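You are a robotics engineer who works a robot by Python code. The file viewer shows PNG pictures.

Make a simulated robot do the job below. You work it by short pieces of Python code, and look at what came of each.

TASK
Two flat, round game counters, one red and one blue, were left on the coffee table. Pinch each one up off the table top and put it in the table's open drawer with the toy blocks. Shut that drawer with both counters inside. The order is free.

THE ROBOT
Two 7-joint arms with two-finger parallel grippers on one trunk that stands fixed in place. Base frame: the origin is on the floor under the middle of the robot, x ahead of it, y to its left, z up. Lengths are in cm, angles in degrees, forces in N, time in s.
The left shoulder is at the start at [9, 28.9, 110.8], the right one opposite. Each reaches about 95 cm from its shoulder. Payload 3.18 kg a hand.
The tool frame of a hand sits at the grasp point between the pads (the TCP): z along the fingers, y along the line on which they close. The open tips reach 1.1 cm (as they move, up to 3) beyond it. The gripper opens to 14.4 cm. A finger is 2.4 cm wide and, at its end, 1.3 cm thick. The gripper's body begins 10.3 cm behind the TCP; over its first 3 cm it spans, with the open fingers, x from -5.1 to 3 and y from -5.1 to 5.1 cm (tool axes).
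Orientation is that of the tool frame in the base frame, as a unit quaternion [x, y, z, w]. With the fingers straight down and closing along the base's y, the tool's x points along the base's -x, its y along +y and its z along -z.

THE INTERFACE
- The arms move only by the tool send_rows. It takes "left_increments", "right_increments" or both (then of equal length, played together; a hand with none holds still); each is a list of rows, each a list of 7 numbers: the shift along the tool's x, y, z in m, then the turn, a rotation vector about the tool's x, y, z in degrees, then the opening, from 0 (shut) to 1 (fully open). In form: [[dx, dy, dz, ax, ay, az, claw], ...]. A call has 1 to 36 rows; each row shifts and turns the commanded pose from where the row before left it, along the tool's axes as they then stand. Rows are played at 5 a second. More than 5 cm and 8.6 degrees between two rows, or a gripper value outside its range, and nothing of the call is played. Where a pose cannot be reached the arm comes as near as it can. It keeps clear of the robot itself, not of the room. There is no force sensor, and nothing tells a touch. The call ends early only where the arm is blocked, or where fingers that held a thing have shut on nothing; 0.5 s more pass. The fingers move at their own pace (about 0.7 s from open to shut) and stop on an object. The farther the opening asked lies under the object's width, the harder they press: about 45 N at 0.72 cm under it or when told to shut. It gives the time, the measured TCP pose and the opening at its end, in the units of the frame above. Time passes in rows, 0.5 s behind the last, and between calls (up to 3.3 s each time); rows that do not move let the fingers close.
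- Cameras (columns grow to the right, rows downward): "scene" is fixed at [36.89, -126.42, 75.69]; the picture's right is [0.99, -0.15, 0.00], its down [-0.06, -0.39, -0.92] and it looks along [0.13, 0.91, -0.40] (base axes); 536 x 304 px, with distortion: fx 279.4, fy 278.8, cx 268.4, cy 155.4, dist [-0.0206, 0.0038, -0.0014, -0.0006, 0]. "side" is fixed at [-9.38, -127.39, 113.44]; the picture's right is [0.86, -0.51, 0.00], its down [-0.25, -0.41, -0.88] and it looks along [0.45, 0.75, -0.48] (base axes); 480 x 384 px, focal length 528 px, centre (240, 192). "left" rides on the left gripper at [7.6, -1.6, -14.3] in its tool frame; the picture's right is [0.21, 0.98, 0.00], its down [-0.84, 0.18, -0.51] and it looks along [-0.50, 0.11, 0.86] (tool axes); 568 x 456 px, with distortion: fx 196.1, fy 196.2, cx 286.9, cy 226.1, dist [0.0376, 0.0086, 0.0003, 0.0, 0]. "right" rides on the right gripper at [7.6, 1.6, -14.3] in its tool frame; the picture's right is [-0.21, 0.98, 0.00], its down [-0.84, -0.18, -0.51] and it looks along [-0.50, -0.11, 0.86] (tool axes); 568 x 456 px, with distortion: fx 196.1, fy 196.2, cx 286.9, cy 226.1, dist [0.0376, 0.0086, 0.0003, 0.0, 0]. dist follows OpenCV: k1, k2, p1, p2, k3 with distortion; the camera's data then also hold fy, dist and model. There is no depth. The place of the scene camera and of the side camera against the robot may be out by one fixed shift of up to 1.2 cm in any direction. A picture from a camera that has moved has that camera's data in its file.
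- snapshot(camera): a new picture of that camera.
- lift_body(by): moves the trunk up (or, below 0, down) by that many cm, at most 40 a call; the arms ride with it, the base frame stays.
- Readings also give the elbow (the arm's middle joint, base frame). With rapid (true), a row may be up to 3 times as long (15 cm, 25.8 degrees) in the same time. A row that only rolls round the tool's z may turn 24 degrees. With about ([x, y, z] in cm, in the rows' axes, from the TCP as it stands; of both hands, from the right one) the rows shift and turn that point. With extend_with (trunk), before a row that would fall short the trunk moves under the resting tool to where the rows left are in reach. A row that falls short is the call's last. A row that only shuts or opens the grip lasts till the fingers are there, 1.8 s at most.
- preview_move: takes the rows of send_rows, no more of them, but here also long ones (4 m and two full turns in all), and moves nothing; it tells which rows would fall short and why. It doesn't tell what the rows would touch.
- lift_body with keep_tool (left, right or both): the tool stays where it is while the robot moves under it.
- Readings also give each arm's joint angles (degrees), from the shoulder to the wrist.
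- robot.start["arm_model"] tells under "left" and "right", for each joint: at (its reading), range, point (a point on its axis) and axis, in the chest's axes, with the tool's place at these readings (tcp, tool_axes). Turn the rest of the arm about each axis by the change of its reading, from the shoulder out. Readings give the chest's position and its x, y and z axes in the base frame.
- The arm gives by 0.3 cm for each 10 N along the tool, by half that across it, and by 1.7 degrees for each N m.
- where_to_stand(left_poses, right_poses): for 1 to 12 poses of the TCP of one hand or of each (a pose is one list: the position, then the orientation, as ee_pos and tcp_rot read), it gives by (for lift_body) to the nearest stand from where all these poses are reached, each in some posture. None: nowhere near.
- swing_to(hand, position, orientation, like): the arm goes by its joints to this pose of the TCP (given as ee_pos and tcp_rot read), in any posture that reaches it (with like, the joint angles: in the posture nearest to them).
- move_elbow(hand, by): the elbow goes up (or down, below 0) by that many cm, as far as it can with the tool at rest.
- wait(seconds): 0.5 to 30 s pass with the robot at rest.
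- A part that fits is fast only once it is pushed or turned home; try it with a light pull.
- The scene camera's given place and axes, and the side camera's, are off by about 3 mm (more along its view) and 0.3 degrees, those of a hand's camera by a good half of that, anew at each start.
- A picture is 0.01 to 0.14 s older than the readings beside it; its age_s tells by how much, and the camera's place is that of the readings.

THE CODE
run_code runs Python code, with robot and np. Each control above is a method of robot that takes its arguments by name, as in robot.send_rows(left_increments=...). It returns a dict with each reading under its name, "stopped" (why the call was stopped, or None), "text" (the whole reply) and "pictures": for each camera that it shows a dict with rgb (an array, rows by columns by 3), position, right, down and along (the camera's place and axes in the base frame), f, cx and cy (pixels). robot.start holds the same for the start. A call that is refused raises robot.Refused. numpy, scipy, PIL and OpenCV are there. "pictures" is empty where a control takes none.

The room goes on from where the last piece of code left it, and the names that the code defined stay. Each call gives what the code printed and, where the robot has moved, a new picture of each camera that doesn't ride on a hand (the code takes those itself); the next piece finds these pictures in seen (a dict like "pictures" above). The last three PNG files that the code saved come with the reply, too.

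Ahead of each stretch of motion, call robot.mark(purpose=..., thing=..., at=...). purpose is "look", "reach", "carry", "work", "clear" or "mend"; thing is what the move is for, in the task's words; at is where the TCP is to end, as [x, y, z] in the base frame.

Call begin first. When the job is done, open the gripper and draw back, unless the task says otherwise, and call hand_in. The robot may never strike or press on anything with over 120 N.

Request:
begin()

```text
The code runs in /workdir/runs/start0.
clock: 0.0
left_ee_pos: [41.7, -3.68, 73.52]
left_tcp_rot: [0.0, 1.0, 0.0, 0.001]
left_grip_width: 14.41
left_joint angles: [85.1, 6.7, -94.3, 105.0, 107.2, -107.2, 133.3]
left_elbow: [44.17, 29.84, 100.1]
right_ee_pos: [29.56, -39.79, 69.69]
right_tcp_rot: [0.0, 1.0, 0.0, 0.001]
right_grip_width: 14.37
right_joint angles: [1.6, 87.5, -27.5, 143.1, 81.9, -84.2, 83.4]
right_elbow: [11.24, -65.34, 107.4]
trunk travel left (down, up): [-19.1, 17.8]
chest position: [7.01, 0.01, 111.19]
chest axes: [[0.9813, 0.0, -0.1926], [0.0, 1.0, 0.0], [0.1926, 0.0, 0.9813]]
at 0 s; pictures: scene, side
```

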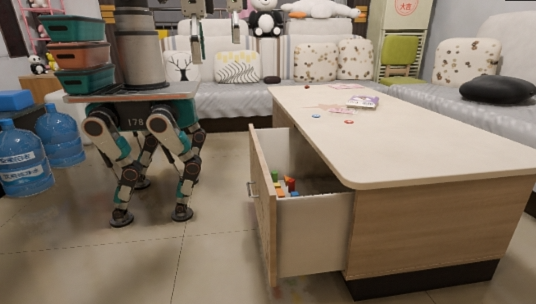

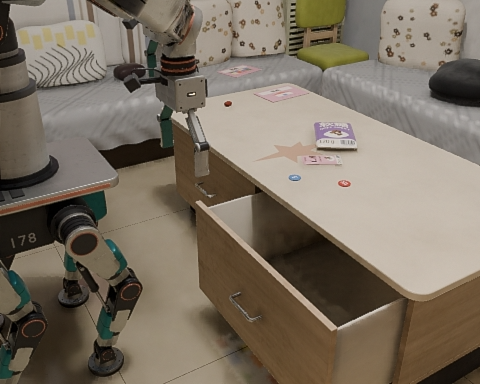

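```python
from PIL import Image
import cv2
print(robot.start.keys())
print(robot.start['arm_model'])
P={}
for c in ['scene','side','left','right']:
    r=robot.snapshot(camera=c)
    P[c]=r['pictures'][c]
    print(c,{k:v for k,v in P[c].items() if k!='rgb'})
def save(img,name,s=2,box=None):
    im=Image.fromarray(np.asarray(img).astype(np.uint8))
    if box: im=im.crop(box)
    im=im.resize((int(im.width*s),int(im.height*s)),Image.BICUBIC); im.save(name)
save(P['scene']['rgb'],'a.png',3)
save(P['side']['rgb'],'b.png',3)
save(P['right']['rgb'],'c.png',2)
```

```text
dict_keys(['stopped', 'text', 'clock', 'left_ee_pos', 'left_tcp_rot', 'left_grip_width', 'left_joint angles', 'left_elbow', 'right_ee_pos', 'right_tcp_rot', 'right_grip_width', 'right_joint angles', 'right_elbow', 'trunk travel left (down, up)', 'chest position', 'chest axes', 'pictures', 'arm_model'])
{'left': {'at': [85.14, 6.72, -94.26, 104.98, 107.16, -107.15, 133.27], 'range': [[-66.0, 170.0], [-23.0, 147.0], [-147.0, 147.0], [2.0, 144.0], [-164.0, 164.0], [-164.0, 164.0], [-172.0, 172.0]], 'point': [[2.0, 21.56, 0.0], [2.0, 28.86, 0.0], [12.81, 30.13, -0.92], [38.36, 30.02, -3.33], [39.84, 18.96, -4.29], [36.42, -3.59, -5.64], [37.49, -3.59, -11.04]], 'axis': [[0.0, -1.0, 0.0], [0.0848, 0.0, 0.9964], [-0.9896, -0.117, 0.0842], [-0.0932, 0.0737, -0.9929], [0.1495, 0.987, 0.0593], [-0.7159, 0.5931, 0.3685], [-0.1938, -0.0002, 0.981]], 'slides': [False, False, False, False, False, False, False], 'tcp': [41.28, -3.59, -30.26], 'tool_axes': [[-0.981, -0.0007, -0.1938], [-0.0007, 1.0, 0.0001], [0.1938, 0.0002, -0.981]]}, 'right': {'at': [1.62, 87.48, -27.49, 143.11, 81.94, -84.24, 83.42], 'range': [[-66.0, 170.0], [-23.0, 147.0], [-147.0, 147.0], [2.0, 144.0], [-164.0, 164.0], [-164.0, 164.0], [-172.0, 172.0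]], 'point': [[2.0, -21.56, 0.0], [2.0, -28.86, 0.0], [2.01, -39.77, -0.48], [4.86, -65.16, -2.96], [12.91, -58.26, -6.57], [25.23, -39.73, -11.74], [26.28, -39.73, -17.14]], 'axis': [[0.0, -1.0, 0.0], [-0.9996, 0.0, -0.0283], [0.0012, -0.999, -0.044], [0.4362, -0.039, 0.899], [0.5391, 0.8112, -0.2264], [0.9403, -0.0992, -0.3255], [0.1921, -0.0004, -0.9814]], 'slides': [False, False, False, False, False, False, False], 'tcp': [30.05, -39.74, -36.37], 'tool_axes': [[-0.9814, -0.0003, -0.1921], [-0.0003, 1.0, -0.0004], [0.1921, -0.0004, -0.9814]]}}
scene {'position': array([  36.89, -126.42,   75.69]), 'right': array([ 0.9893, -0.1459,  0.    ]), 'down': array([-0.058 , -0.3933, -0.9176]), 'along': array([ 0.1339,  0.9078, -0.3975]), 'f': 279.4, 'cx': 268.4, 'cy': 155.4, 'fy': 278.8, 'dist': array([-0.0206,  0.0038, -0.0014, -0.0006,  0.    ]), 'model': 'radial', 'age_s': 0.07}
side {'position': array([  -9.38, -127.39,  113.44]), 'right': array([ 0.8574, -0.5146,  0.    ]), 'down': array([-0.2478, -0.413 , -0.8764]), 'along': array([ 0.451 ,  0.7514, -0.4816]), 'f': 527.5, 'cx': 240.0, 'cy': 192.0, 'age_s': 0.05}
left {'position': array([34.1 , -5.19, 87.82]), 'right': array([-2.091e-01,  9.779e-01,  1.000e-04]), 'down': array([0.8415, 0.1798, 0.5094]), 'along': array([ 0.4982,  0.1066, -0.8605]), 'f': 196.1, 'cx': 286.9, 'cy': 226.1, 'fy': 196.2, 'dist': array([0.0376, 0.0086, 0.0003, 0.    , 0.    ]), 'model': 'radial', 'age_s': 0.04}
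right {'position': array([ 22.08, -38.  ,  83.97]), 'right': array([ 0.2092,  0.9778, -0.0016]), 'down': array([ 0.843 , -0.1795,  0.5071]), 'along': array([ 0.4957, -0.1075, -0.8618]), 'f': 196.1, 'cx': 286.9, 'cy': 226.1, 'fy': 196.2, 'dist': array([0.0376, 0.0086, 0.0003, 0.    , 0.    ]), 'model': 'radial', 'age_s': 0.038}
at 0 s; pictures: a.png, b.png, c.png
```

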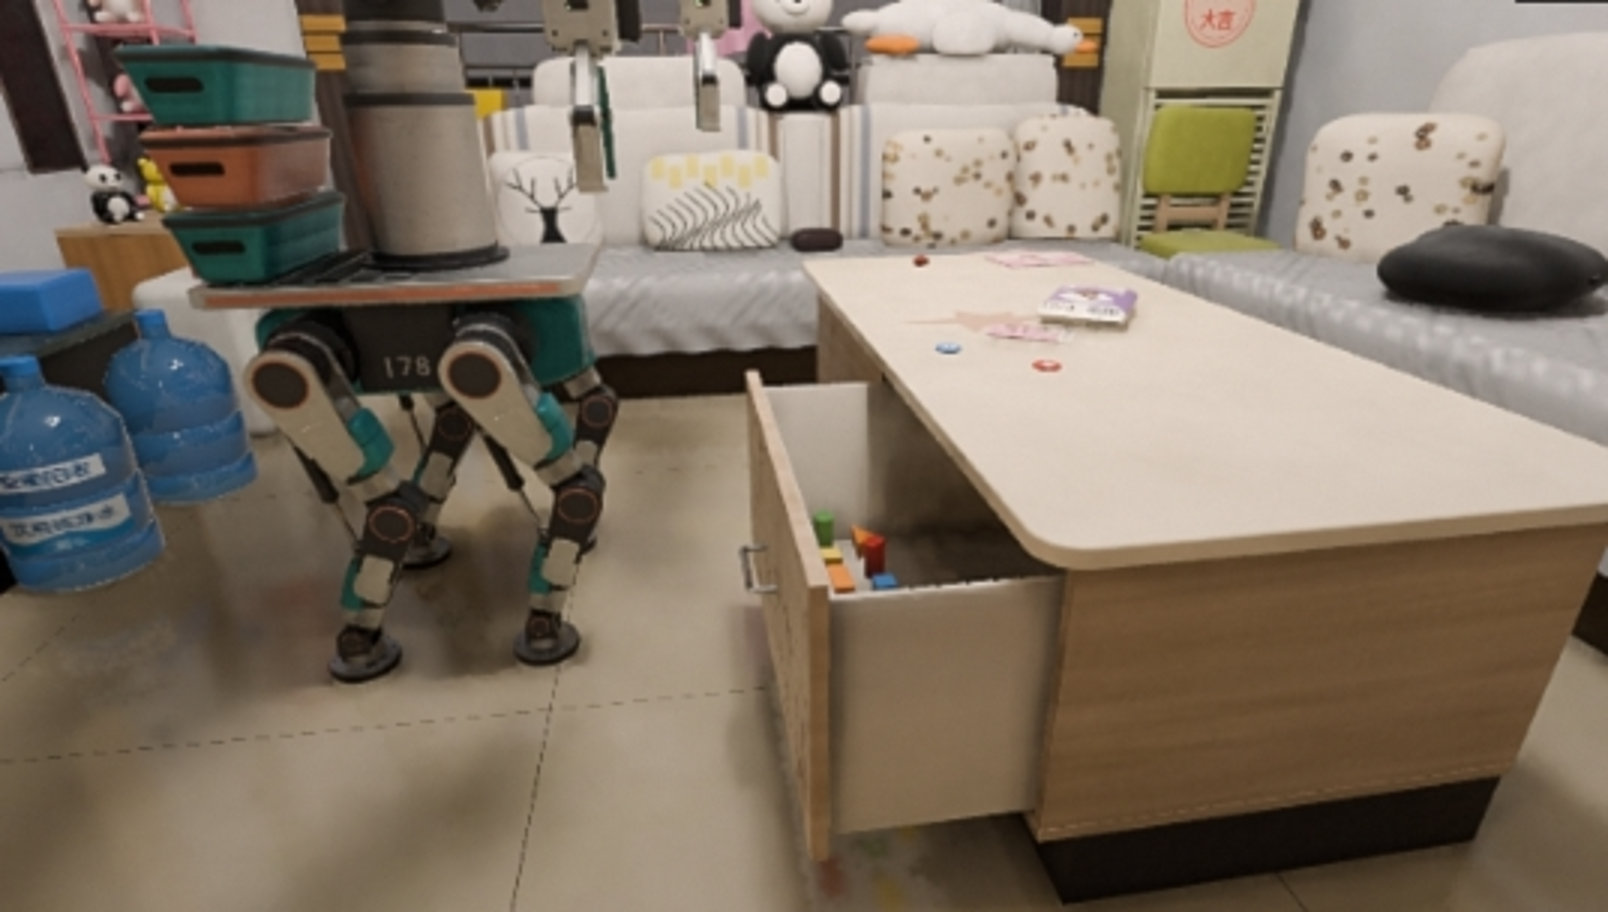

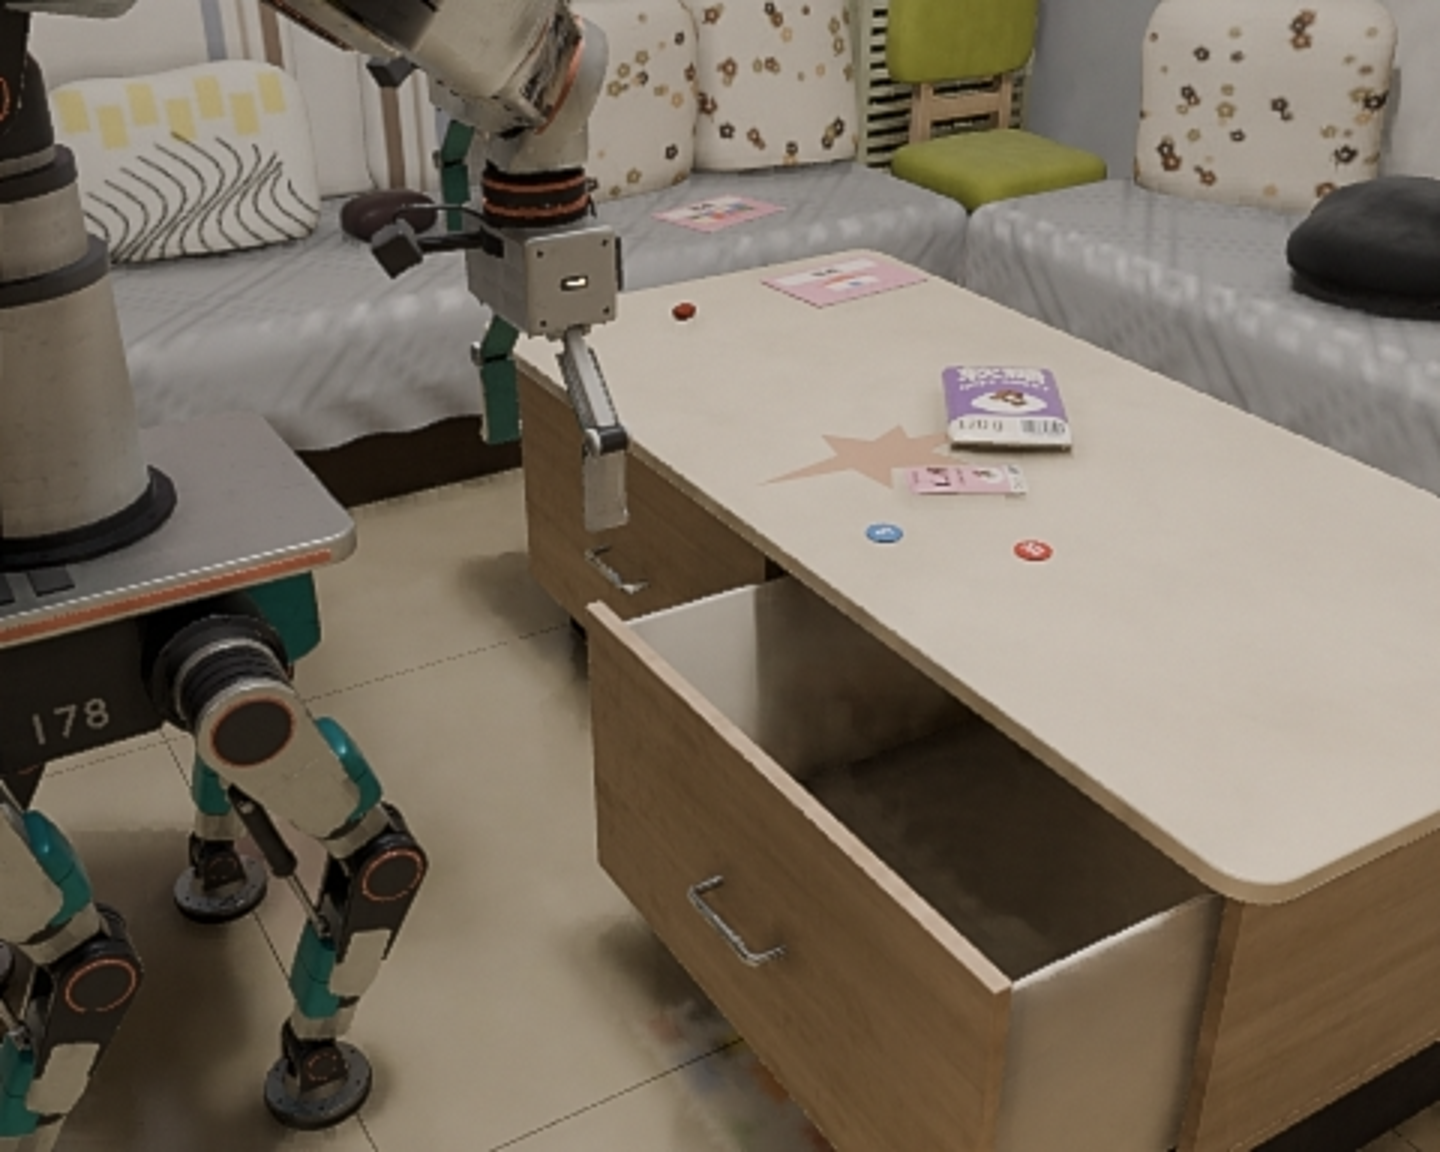

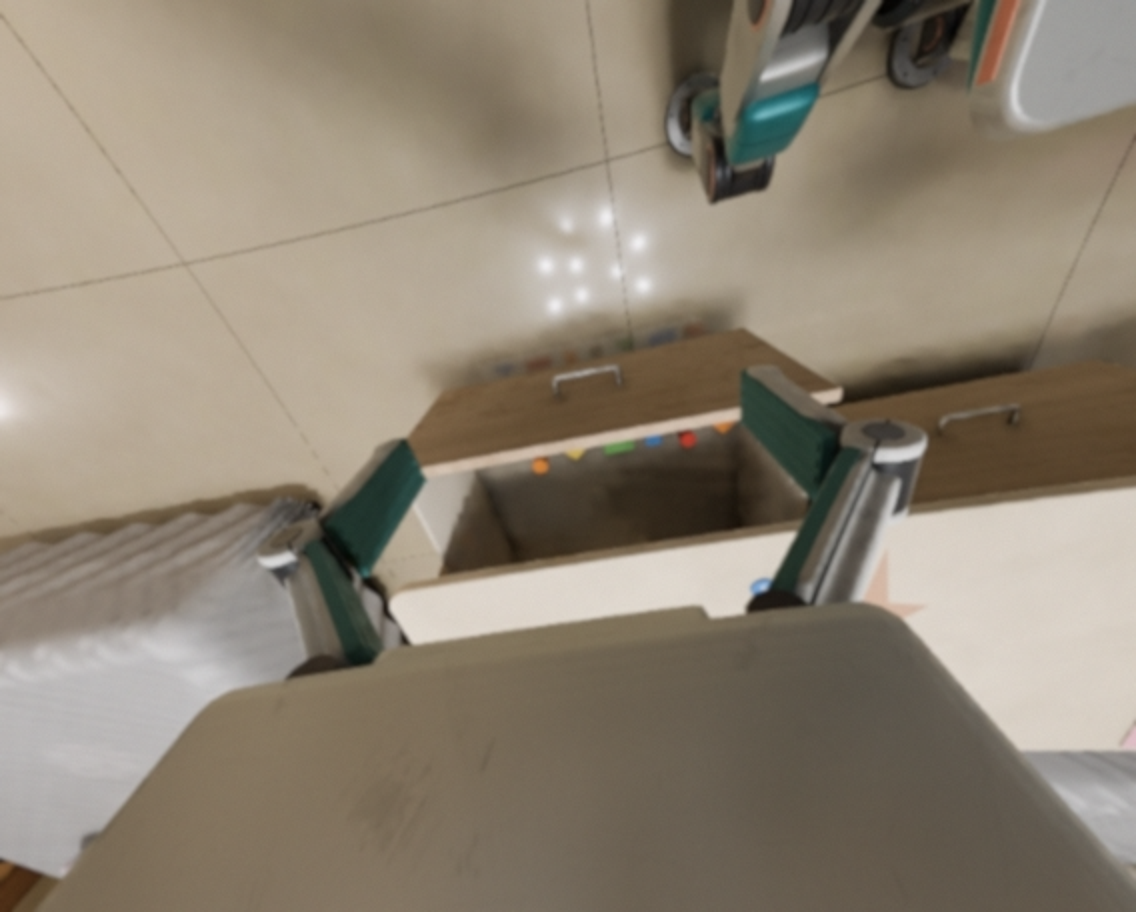

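```python
save(P['left']['rgb'],'a.png',2)
save(P['scene']['rgb'],'b.png',12,(290,90,390,140))
save(P['side']['rgb'],'c.png',12,(270,145,370,205))
```

```text
at 0 s; pictures: a.png, b.png, c.png
```

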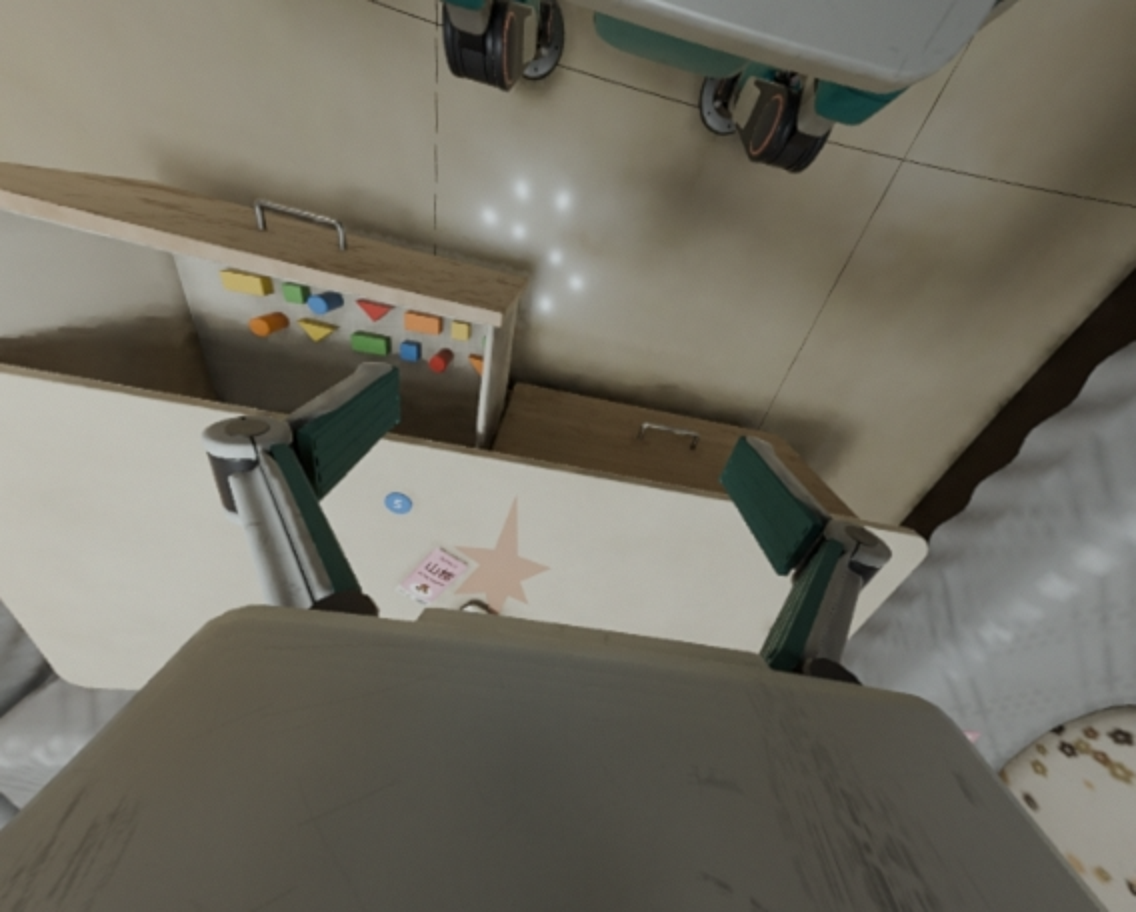

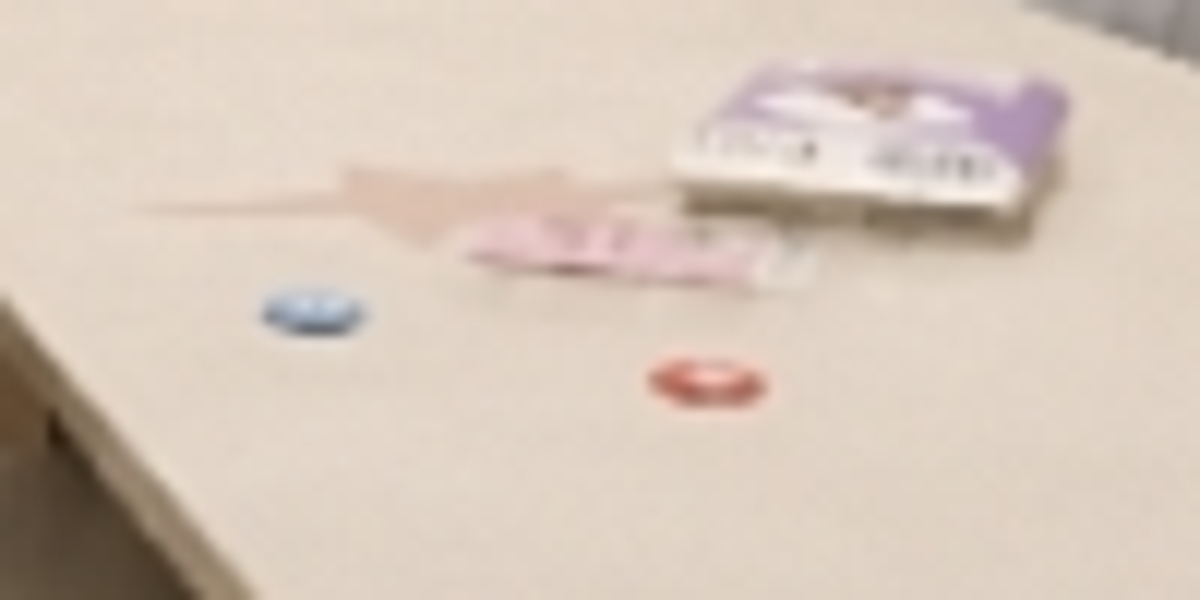

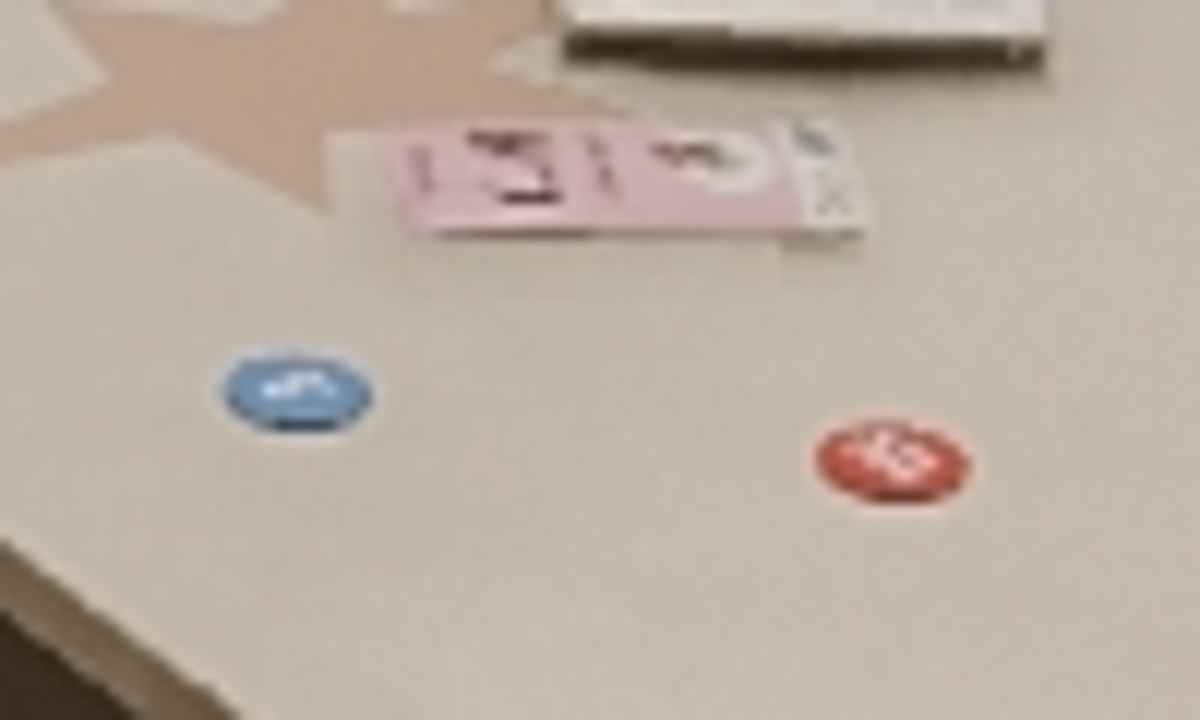

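```python
from scipy.spatial.transform import Rotation as Rot
def KD(p):
    K=np.array([[p['f'],0,p['cx']],[0,p.get('fy',p['f']),p['cy']],[0,0,1.]])
    D=np.array(p.get('dist',np.zeros(5)),float)
    return K,D
def ray(p,u,v):
    K,D=KD(p)
    x,y=cv2.undistortPointsIter(np.array([[[u,v]]],float),K,D,None,None,(3,100,1e-10))[0,0]
    d=x*np.array(p['right'])+y*np.array(p['down'])+np.array(p['along'])
    return np.array(p['position'],float),d/np.linalg.norm(d)
def proj(p,X):
    K,D=KD(p)
    X=np.atleast_2d(np.array(X,float))-p['position']
    Y=np.stack([X@p['right'],X@p['down'],X@p['along']],1)
    return cv2.projectPoints(Y,np.zeros(3),np.zeros(3),K,D)[0][:,0]
def tri(obs):
    A=np.zeros((3,3));b=np.zeros(3);R=[]
    for p,u,v in obs:
        o,d=ray(p,u,v);M=np.eye(3)-np.outer(d,d);A+=M;b+=M@o;R.append((o,M))
    X=np.linalg.solve(A,b)
    return X.round(2),[round(float(np.linalg.norm(M@(X-o))),2) for o,M in R]
def onz(p,u,v,z):
    o,d=ray(p,u,v);return (o+d*(z-o[2])/d[2]).round(2)
S,Sd,L,Rr=P['scene'],P['side'],P['left'],P['right']
blue=[(S,290+314/12,90+312/12),(Sd,270+298/12,145+392/12),(L,398/2,502.5/2)]
red=[(S,290+708/12,90+383/12),(Sd,270+893/12,145+462/12)]
print('blue',tri(blue[:2]),tri(blue),tri([blue[0],blue[2]]),tri([blue[1],blue[2]]), tri([blue[2],(Rr,763/2,586/2)]))
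print('red',tri(red))
print('star tip',tri([(S,290+135/12,90+210/12),(Sd,757/3,485/3),(L,516/2,496/2)]))
print('drawer front top far corner',tri([(S,751/3,372/3),(Sd,594/3,604/3),(L,501/2,318/2),(Rr,842/2,394/2)]))
print('drawer front top near corner',tri([(S,819/3,585/3),(Sd,1003/3,989/3)]))
print('handle far',tri([(Sd,692/3,893/3),(L,341/2,224/2),(Rr,618/2,368/2)]))
print('handle near',tri([(Sd,752/3,962/3),(L,258/2,202/2),(Rr,555/2,379/2)]))
```

```text
blue (array([ 71.15, -23.03,  46.13]), [0.08, 0.08]) (array([ 71.71, -21.68,  45.44]), [0.35, 0.36, 0.36]) (array([ 71.51, -21.48,  45.57]), [0.27, 0.27]) (array([ 71.94, -21.68,  45.05]), [0.25, 0.25]) (array([ 71.22, -21.42,  45.37]), [0.09, 0.09])
red (array([ 80.53, -33.  ,  46.25]), [0.07, 0.07])
star tip (array([68.4 , -6.05, 44.92]), [1.34, 0.55, 0.84])
drawer front top far corner (array([ 45.99, -11.46,  40.34]), [0.17, 0.48, 0.38, 0.19])
drawer front top near corner (array([ 46.04, -70.81,  40.88]), [0.26, 0.26])
handle far (array([ 42.42, -35.8 ,  24.91]), [0.35, 0.51, 0.38])
handle near (array([ 42.26, -45.73,  24.96]), [0.32, 0.38, 0.29])
at 0 s; pictures: none, as the robot has not moved
```

```python
def bright(img,g=0.7): return (255*(np.asarray(img)/255.)**g)
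save(bright(L['rgb']),'a.png',5,(0,70,290,270))
save(bright(Rr['rgb']),'b.png',5,(180,150,450,330))
save(bright(S['rgb']),'c.png',6,(235,110,385,295))
```

```text
at 0 s; pictures: a.png, b.png, c.png
```

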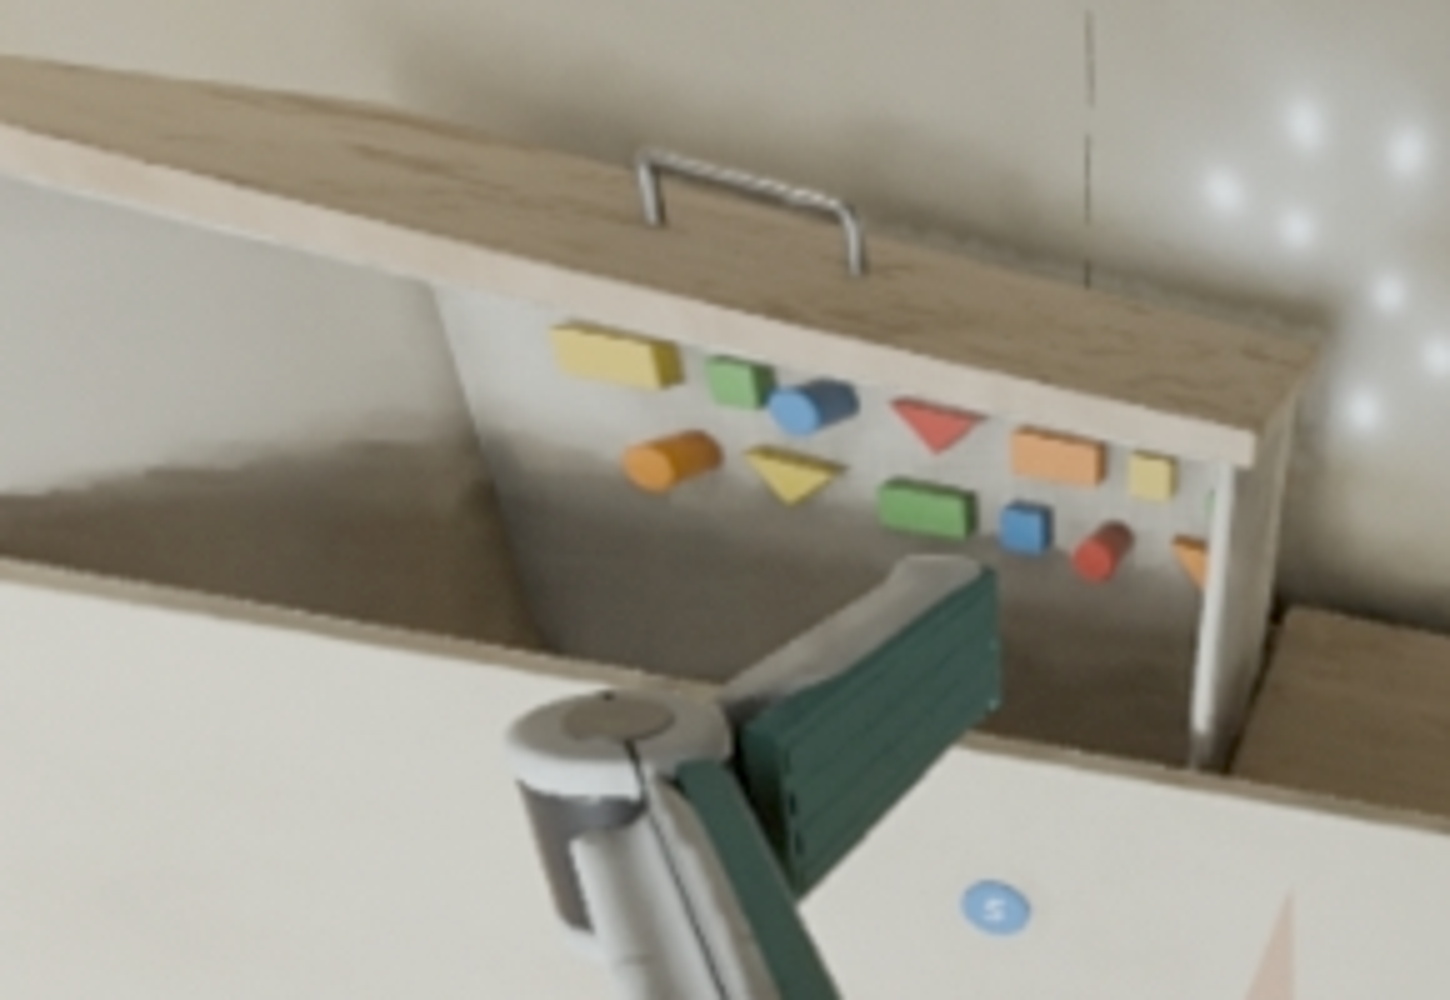

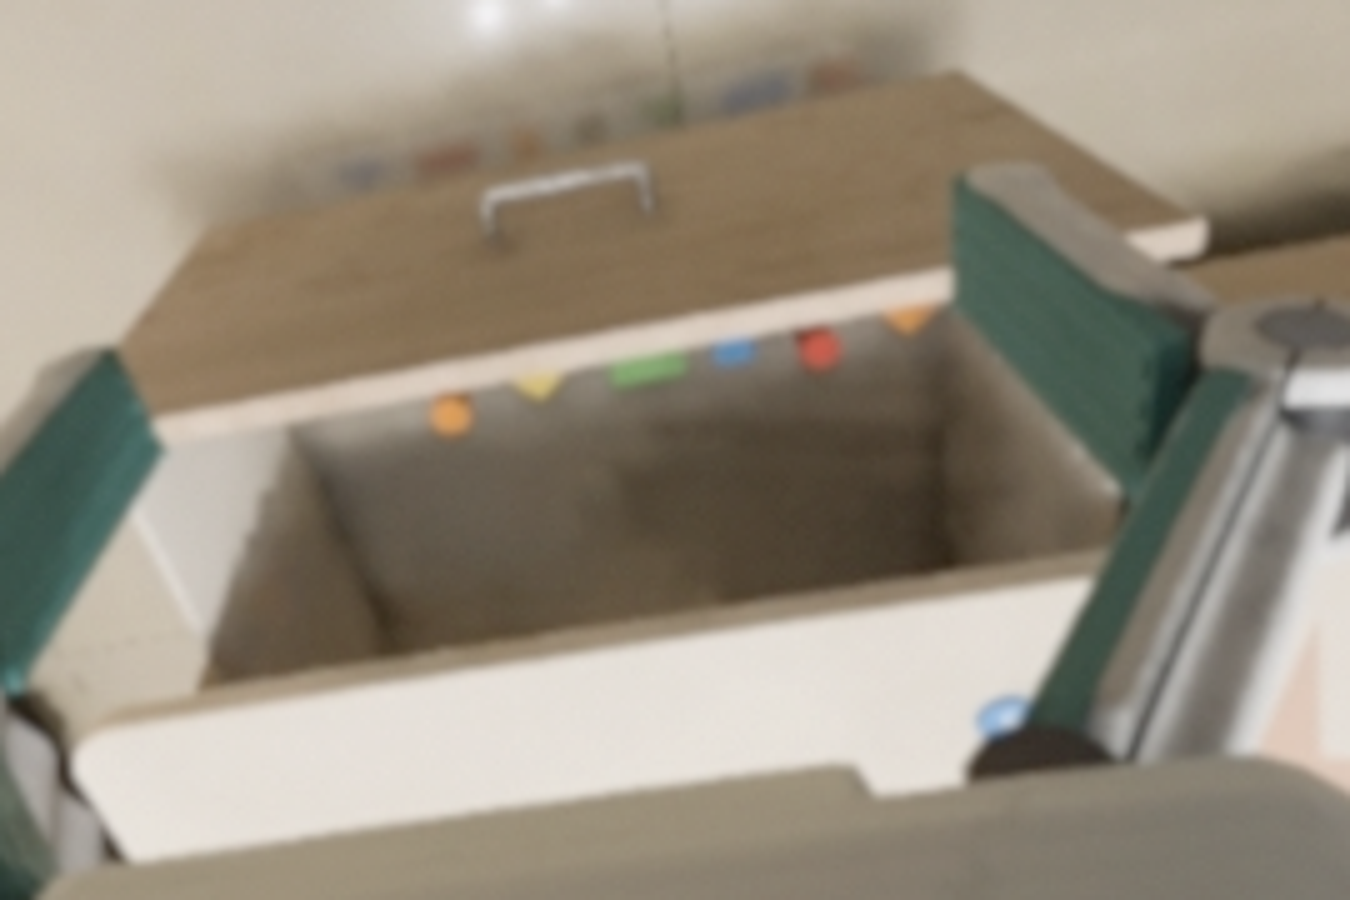

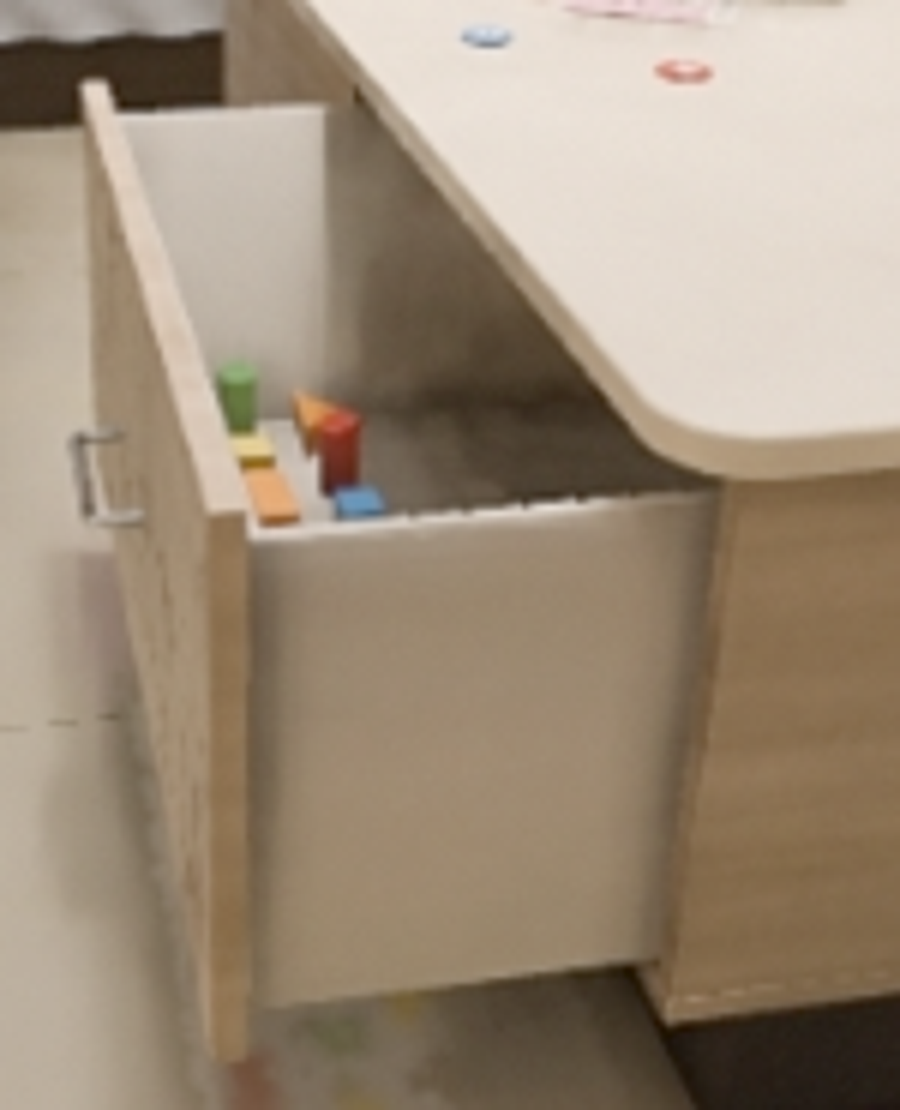

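```python
l=lambda x,y:(L,x/5,70+y/5); r_=lambda x,y:(Rr,180+x/5,150+y/5); s_=lambda x,y:(S,235+x/6,110+y/6)
print('red cyl top',tri([l(1095,561),r_(821,352),s_(340,417)]))
print('orange cyl top',tri([l(648,469),r_(450,417)]))
print('blue cube top',tri([l(1022,532),r_(732,351),s_(359,496)]))
print('green top',tri([l(921,511),r_(647,372)]))
print('red cyl bottom',tri([l(1113,540),s_(341,487)]))
for z in (10,11,12):
    print(z,'floor/wall', onz(*l(435,290),z),onz(*l(545,640),z),onz(*r_(297,440),z),onz(*r_(390,640),z),onz(*r_(945,450),z),onz(*s_(280,420),z))
for n,o in dict(yel=l(610,360),grn=l(733,385),redt=l(935,420),orb=l(1055,458),yc=l(1150,478),yt=l(790,472),g=l(921,511),b=l(1022,532)).items():
    print(n,onz(*o,14))
print('table edge',[onz(*o,45.1) for o in [l(0,585),l(600,686),l(1000,755),l(1440,832),r_(130,730),r_(700,630),r_(1090,578),s_(320,0),s_(640,400)]])
print('front inner top',[onz(*o,40.3) for o in [l(0,170),l(600,322),l(1250,465),r_(165,445),r_(950,298),r_(1205,250),s_(108,83),s_(245,512)]])
print('front outer top',[onz(*o,40.3) for o in [l(0,122),l(1255,433),r_(160,418),r_(950,268),r_(1203,218),s_(82,84),s_(207,514)]])
print('closed handle',tri([(L,642/2,426/2),(Rr,941/2,417/2)]),tri([(L,696/2,434/2),(Rr,1018/2,407/2)]))
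print('front bottom far',tri([l(1322,345),r_(958,72)]))
print('closed front bottom',onz(*l(1293,607),9),onz(L,785/2,437/2,9))
```

```text
red cyl top (array([ 61.56, -24.38,  19.01]), [0.38, 0.11, 0.41])
orange cyl top (array([ 61.32, -53.29,  18.93]), [0.04, 0.04])
blue cube top (array([ 61.64, -30.51,  16.17]), [0.43, 0.19, 0.37])
green top (array([ 61.49, -37.36,  16.56]), [0.42, 0.42])
red cyl bottom (array([ 61.79, -24.56,  13.44]), [0.38, 0.38])
10 floor/wall [ 55.36 -70.41  10.  ] [ 81.3 -70.   10. ] [ 66.26 -69.58  10.  ] [ 91.91 -68.32  10.  ] [ 79.51 -12.38  10.  ] [61.02 -7.52 10.  ]
11 floor/wall [ 55.09 -69.57  11.  ] [ 80.7  -69.17  11.  ] [ 65.66 -69.15  11.  ] [ 90.96 -67.91  11.  ] [ 78.73 -12.72  11.  ] [60.65 -9.33 11.  ]
12 floor/wall [ 54.81 -68.73  12.  ] [ 80.09 -68.34  12.  ] [ 65.06 -68.72  12.  ] [ 90.02 -67.5   12.  ] [ 77.96 -13.07  12.  ] [ 60.29 -11.14  12.  ]
yel [ 56.13 -57.62  14.  ]
grn [ 55.92 -50.09  14.  ]
redt [ 55.19 -36.92  14.  ]
orb [ 55.99 -28.69  14.  ]
yc [ 55.93 -21.92  14.  ]
yt [ 61.2  -47.14  14.  ]
g [ 62.05 -38.26  14.  ]
b [ 62.04 -31.04  14.  ]
table edge [array([ 62.05, -60.35,  45.1 ]), array([ 61.95, -38.97,  45.1 ]), array([ 61.89, -21.23,  45.1 ]), array([61.83,  1.04, 45.1 ]), array([ 62.35, -70.42,  45.1 ]), array([ 61.53, -37.39,  45.1 ]), array([ 61.85, -17.45,  45.1 ]), array([63.27, -7.87, 45.1 ]), array([ 62.36, -71.53,  45.1 ])]
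front inner top [array([ 46.62, -58.28,  40.3 ]), array([ 46.78, -38.99,  40.3 ]), array([ 46.55, -11.41,  40.3 ]), array([ 46.99, -63.61,  40.3 ]), array([ 46.85, -22.61,  40.3 ]), array([ 46.8 , -11.12,  40.3 ]), array([ 47.25, -10.67,  40.3 ]), array([ 47.05, -69.73,  40.3 ])]
front outer top [array([ 44.91, -57.47,  40.3 ]), array([ 45.06, -11.35,  40.3 ]), array([ 45.33, -63.19,  40.3 ]), array([ 45.22, -22.61,  40.3 ]), array([ 45.11, -11.41,  40.3 ]), array([ 45.38, -10.64,  40.3 ]), array([ 45.53, -69.66,  40.3 ])]
closed handle (array([62.3 , 13.51, 24.87]), [0.35, 0.35]) (array([61.91, 23.08, 25.59]), [0.05, 0.05])
front bottom far (array([ 45.24, -11.33,   9.89]), [0.29, 0.29])
closed front bottom [ 65.59 -10.66   9.  ] [65.86 50.38  9.  ]
at 0 s; pictures: none, as the robot has not moved
```

```python
R0=Rot.from_quat([0,1,0,0])
def ori(yaw,tilt=0,roll=0):
    # yaw about base z, then tilt: fingers toward +x; roll: fingers toward +y
    return Rot.from_euler('x',roll,degrees=True)*Rot.from_euler('y',-tilt,degrees=True)*Rot.from_euler('z',yaw,degrees=True)*R0
def pose(p,R): return [float(a) for a in p]+[float(a) for a in R.as_quat()]
for yaw in (90,-90):
    print(yaw, ori(yaw).as_matrix().round(2)[:,0], ori(yaw,25).as_matrix().round(2)[:,2])
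    ps={'blue':pose([71.5,-21.5,48],ori(yaw)),'red':pose([81,-32,48],ori(yaw)),'redup':pose([81,-32,55],ori(yaw)),'dr_v':pose([54.4,-40,17],ori(yaw)),'dr_v2':pose([54.4,-62,17],ori(yaw)),'dr_t':pose([66,-40,17],ori(yaw,25))}
    for k,v in ps.items():
        print(k,robot.where_to_stand(right_poses=[v])['text'])
    print('all',robot.where_to_stand(right_poses=list(ps.values()))['text'])
save(bright(Sd['rgb']),'a.png',6,(60,0,240,190))
save(bright(S['rgb']),'b.png',10,(150,0,270,75))
```

```text
90 [-0. -1. -0.] [ 0.42  0.   -0.91]
blue by: -10.0
red by: None
redup by: None
dr_v by: None
dr_v2 by: None
dr_t by: None
all by: None
-90 [-0.  1.  0.] [ 0.42  0.   -0.91]
blue by: -10.0
red by: None
redup by: None
dr_v by: None
dr_v2 by: None
dr_t by: None
all by: None
at 0 s; pictures: scene, side, a.png, b.png
```

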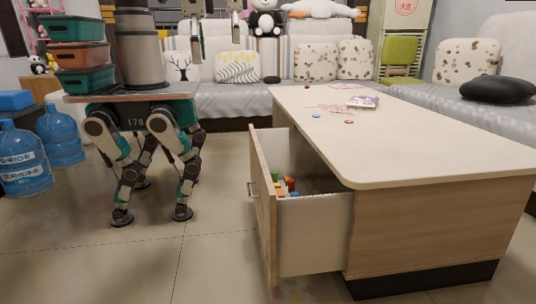

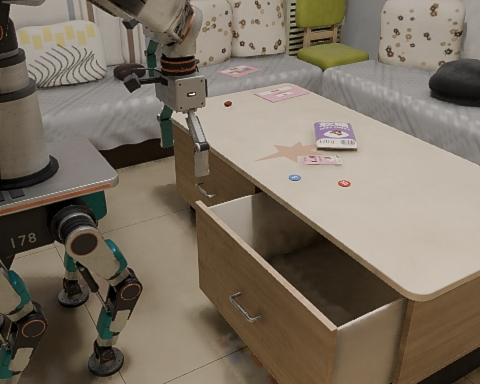

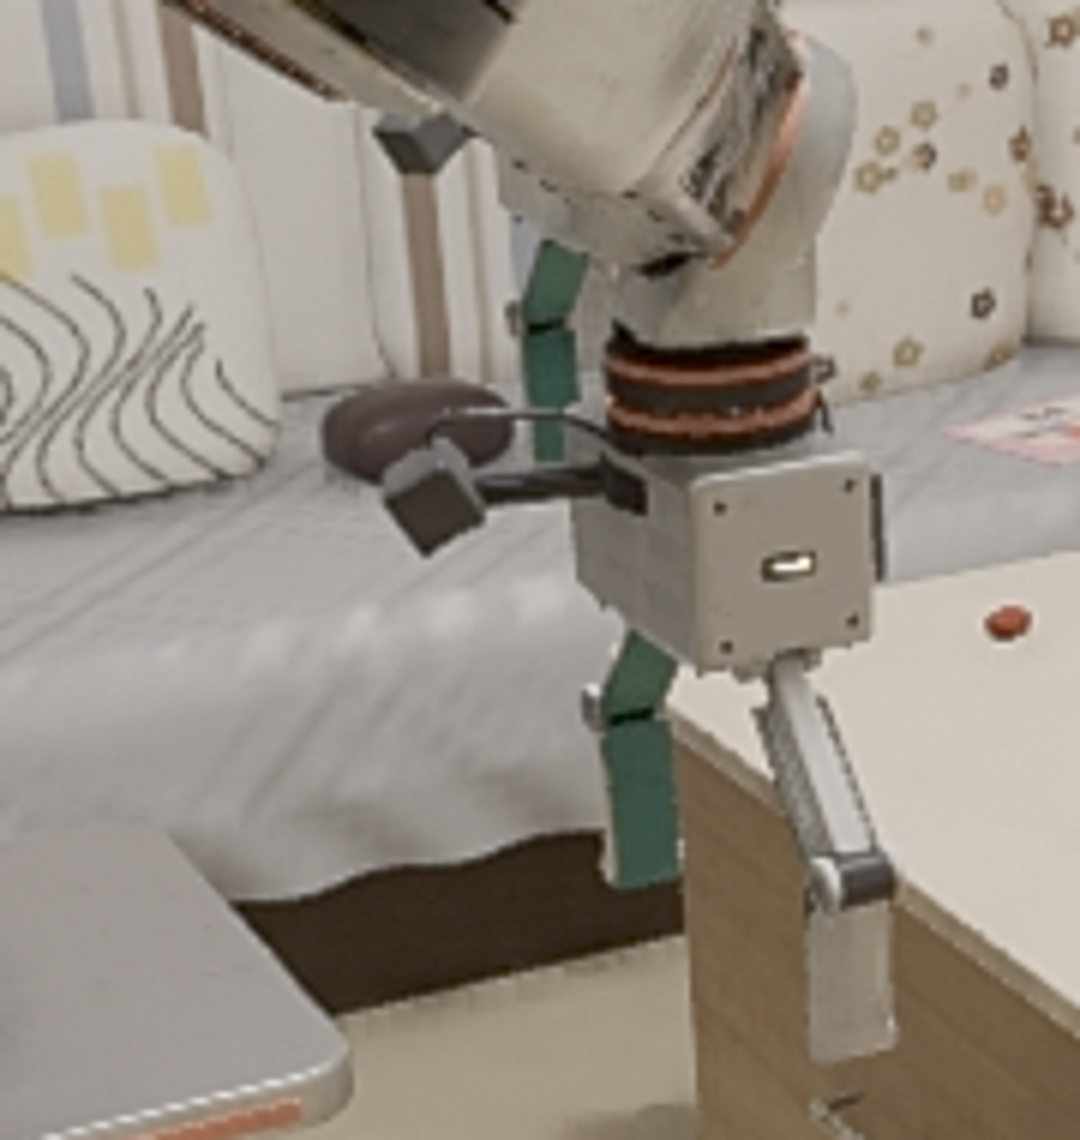

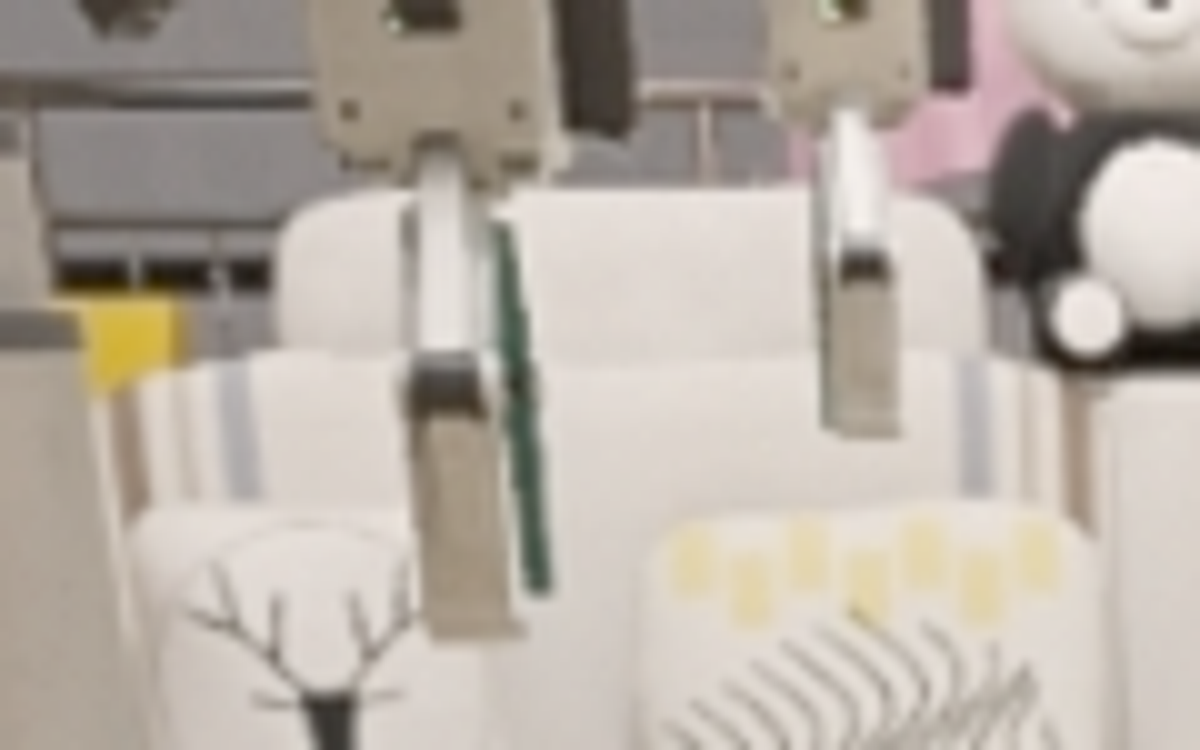

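```python
def wts(p,R,hand='right'):
    r=robot.where_to_stand(**{hand+'_poses':[pose(p,R)]}); return r['by']
import time
t=time.time()
for tilt in (0,5,10,15,20,30):
    print('red tilt',tilt,[wts([81-3*np.sin(np.radians(tilt)),-32,z],ori(0,tilt)) for z in (48,52,56)])
print(time.time()-t)
print('vert x',[(x,wts([x,-30,48],ori(0))) for x in (66,68,70,72,74,76,78,79,80)])
print('drawer z',[(z,wts([54.4,-32,z],ori(90))) for z in (34,30,26,24,22,20,18)])
print(time.time()-t)
```

```text
red tilt 0 [None, None, None]
red tilt 5 [None, None, -10.0]
red tilt 10 [-10.0, -10.0, -10.0]
red tilt 15 [-10.0, -10.0, -10.0]
red tilt 20 [-10.0, -10.0, -10.0]
red tilt 30 [-10.0, -10.0, -10.0]
1.424513816833496
vert x [(66, -10.0), (68, -10.0), (70, -10.0), (72, -10.0), (74, -10.0), (76, -10.0), (78, None), (79, None), (80, None)]
drawer z [(34, -10.0), (30, -10.0), (26, -10.0), (24, -10.0), (22, -10.0), (20, None), (18, None)]
2.7283475399017334
at 0 s; pictures: scene, side
```

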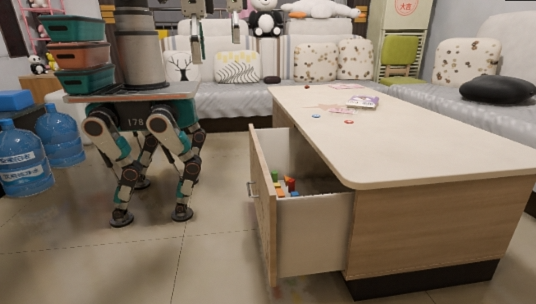

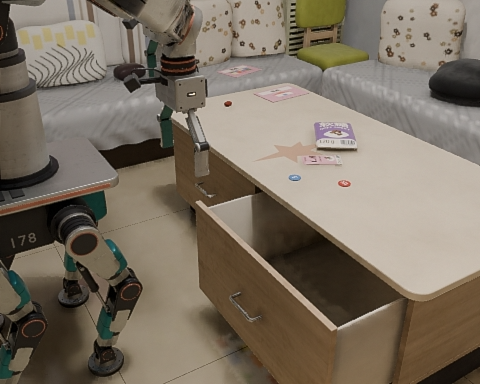

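```python
AM=robot.start['arm_model']
def fk(q,hand='right',chest=None):
    m=AM[hand]; R=np.eye(3); t=np.zeros(3); pts=[];ax=[]
    for i in range(7):
        p=np.array(m['point'][i]);a=np.array(m['axis'][i]);a=a/np.linalg.norm(a)
        pts.append(R@p+t);ax.append(R@a)
        Ri=Rot.from_rotvec(a*np.radians(q[i]-m['at'][i])).as_matrix()
        t=R@(p-Ri@p)+t;R=R@Ri
    tcp=R@np.array(m['tcp'])+t; T=R@np.array(m['tool_axes']).T
    cp,C=chest
    return cp+C@tcp,C@T,np.array(pts)@C.T+cp,np.array(ax)@C.T
def chest_of(r): return np.array(r['chest position'],float),np.array(r['chest axes'],float).T
def ik(q,p,R,chest,hand='right',it=60):
    q=np.array(q,float);rg=np.array(AM[hand]['range'])
    for _ in range(it):
        t,T,pts,ax=fk(q,hand,chest)
        e=np.r_[(np.array(p)-t)/20,(R*Rot.from_matrix(T).inv()).as_rotvec()]
        if np.linalg.norm(e)<1e-4:break
        J=np.array([np.r_[np.cross(ax[i],t-pts[i])/20,ax[i]] for i in range(7)]).T
        dq=J.T@np.linalg.solve(J@J.T+1e-3*np.eye(6),e)
        q=np.clip(q+np.degrees(dq)*min(1,0.2/np.abs(dq).max()),rg[:,0],rg[:,1])
    return q,np.linalg.norm(e)
st=robot.start;ch0=chest_of(st);q0=st['right_joint angles']
print(fk(q0,'right',ch0)[0],fk(q0,'right',ch0)[2])
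for yaw in (0,90,-90):
    q=q0
    for s in np.linspace(0,1,21):
        q,e=ik(q,np.array(st['right_ee_pos'])*(1-s)+s*np.array([71.5,-21.5,72]),ori(yaw*s),ch0)
    print(yaw,q.round(0),e,fk(q,'right',ch0)[2][3])
cmd={'right':[np.array(st['right_ee_pos'],float),Rot.from_quat(st['right_tcp_rot'])]}
def rows_from(poses,start):
    p,R=start;rows=[]
    for pp,RR,g in poses:
        d=R.inv().apply(np.array(pp)-p)/100;a=(R.inv()*RR).as_rotvec(degrees=True)
        rows.append([float(x) for x in (*d,*a,g)]);p,R=np.array(pp,float),RR
    return rows
for yaw in (90,-90):
    r=robot.preview_move(right_increments=rows_from([([71.5,-21.5,72],ori(yaw),0.4)],cmd['right']))
    print(r['text'], r.keys())
```

```text
[ 29.49163644 -39.74268863  69.70268254] [[  8.9726     -21.55       110.8048    ]
 [  8.9726     -28.85       110.8048    ]
 [  8.89042866 -39.76016692 110.33563504]
 [ 11.20957978 -65.15103766 107.36059667]
 [ 18.41156827 -58.25385489 102.26076403]
 [ 29.50286436 -39.7280149   94.80043256]
 [ 29.49376919 -39.72903849  89.29918167]]
0 [  69.   12.  -43.   57.   86. -125.   70.] 6.990040603490527e-05 [ 40.62467528 -34.64028359  93.50422494]
90 [  67.   11.  -38.   57.   83. -127.  -20.] 6.81786293050683e-05 [ 40.35850783 -33.76075787  92.7631802 ]
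-90 [  70.   14.  -47.   57.   88. -122.  160.] 7.235960154448504e-05 [ 40.90756988 -35.4543533   94.33568272]
every row is in reach dict_keys(['stopped', 'text', 'every row is in reach', 'pictures'])
every row is in reach dict_keys(['stopped', 'text', 'every row is in reach', 'pictures'])
at 0 s; pictures: scene, side
```

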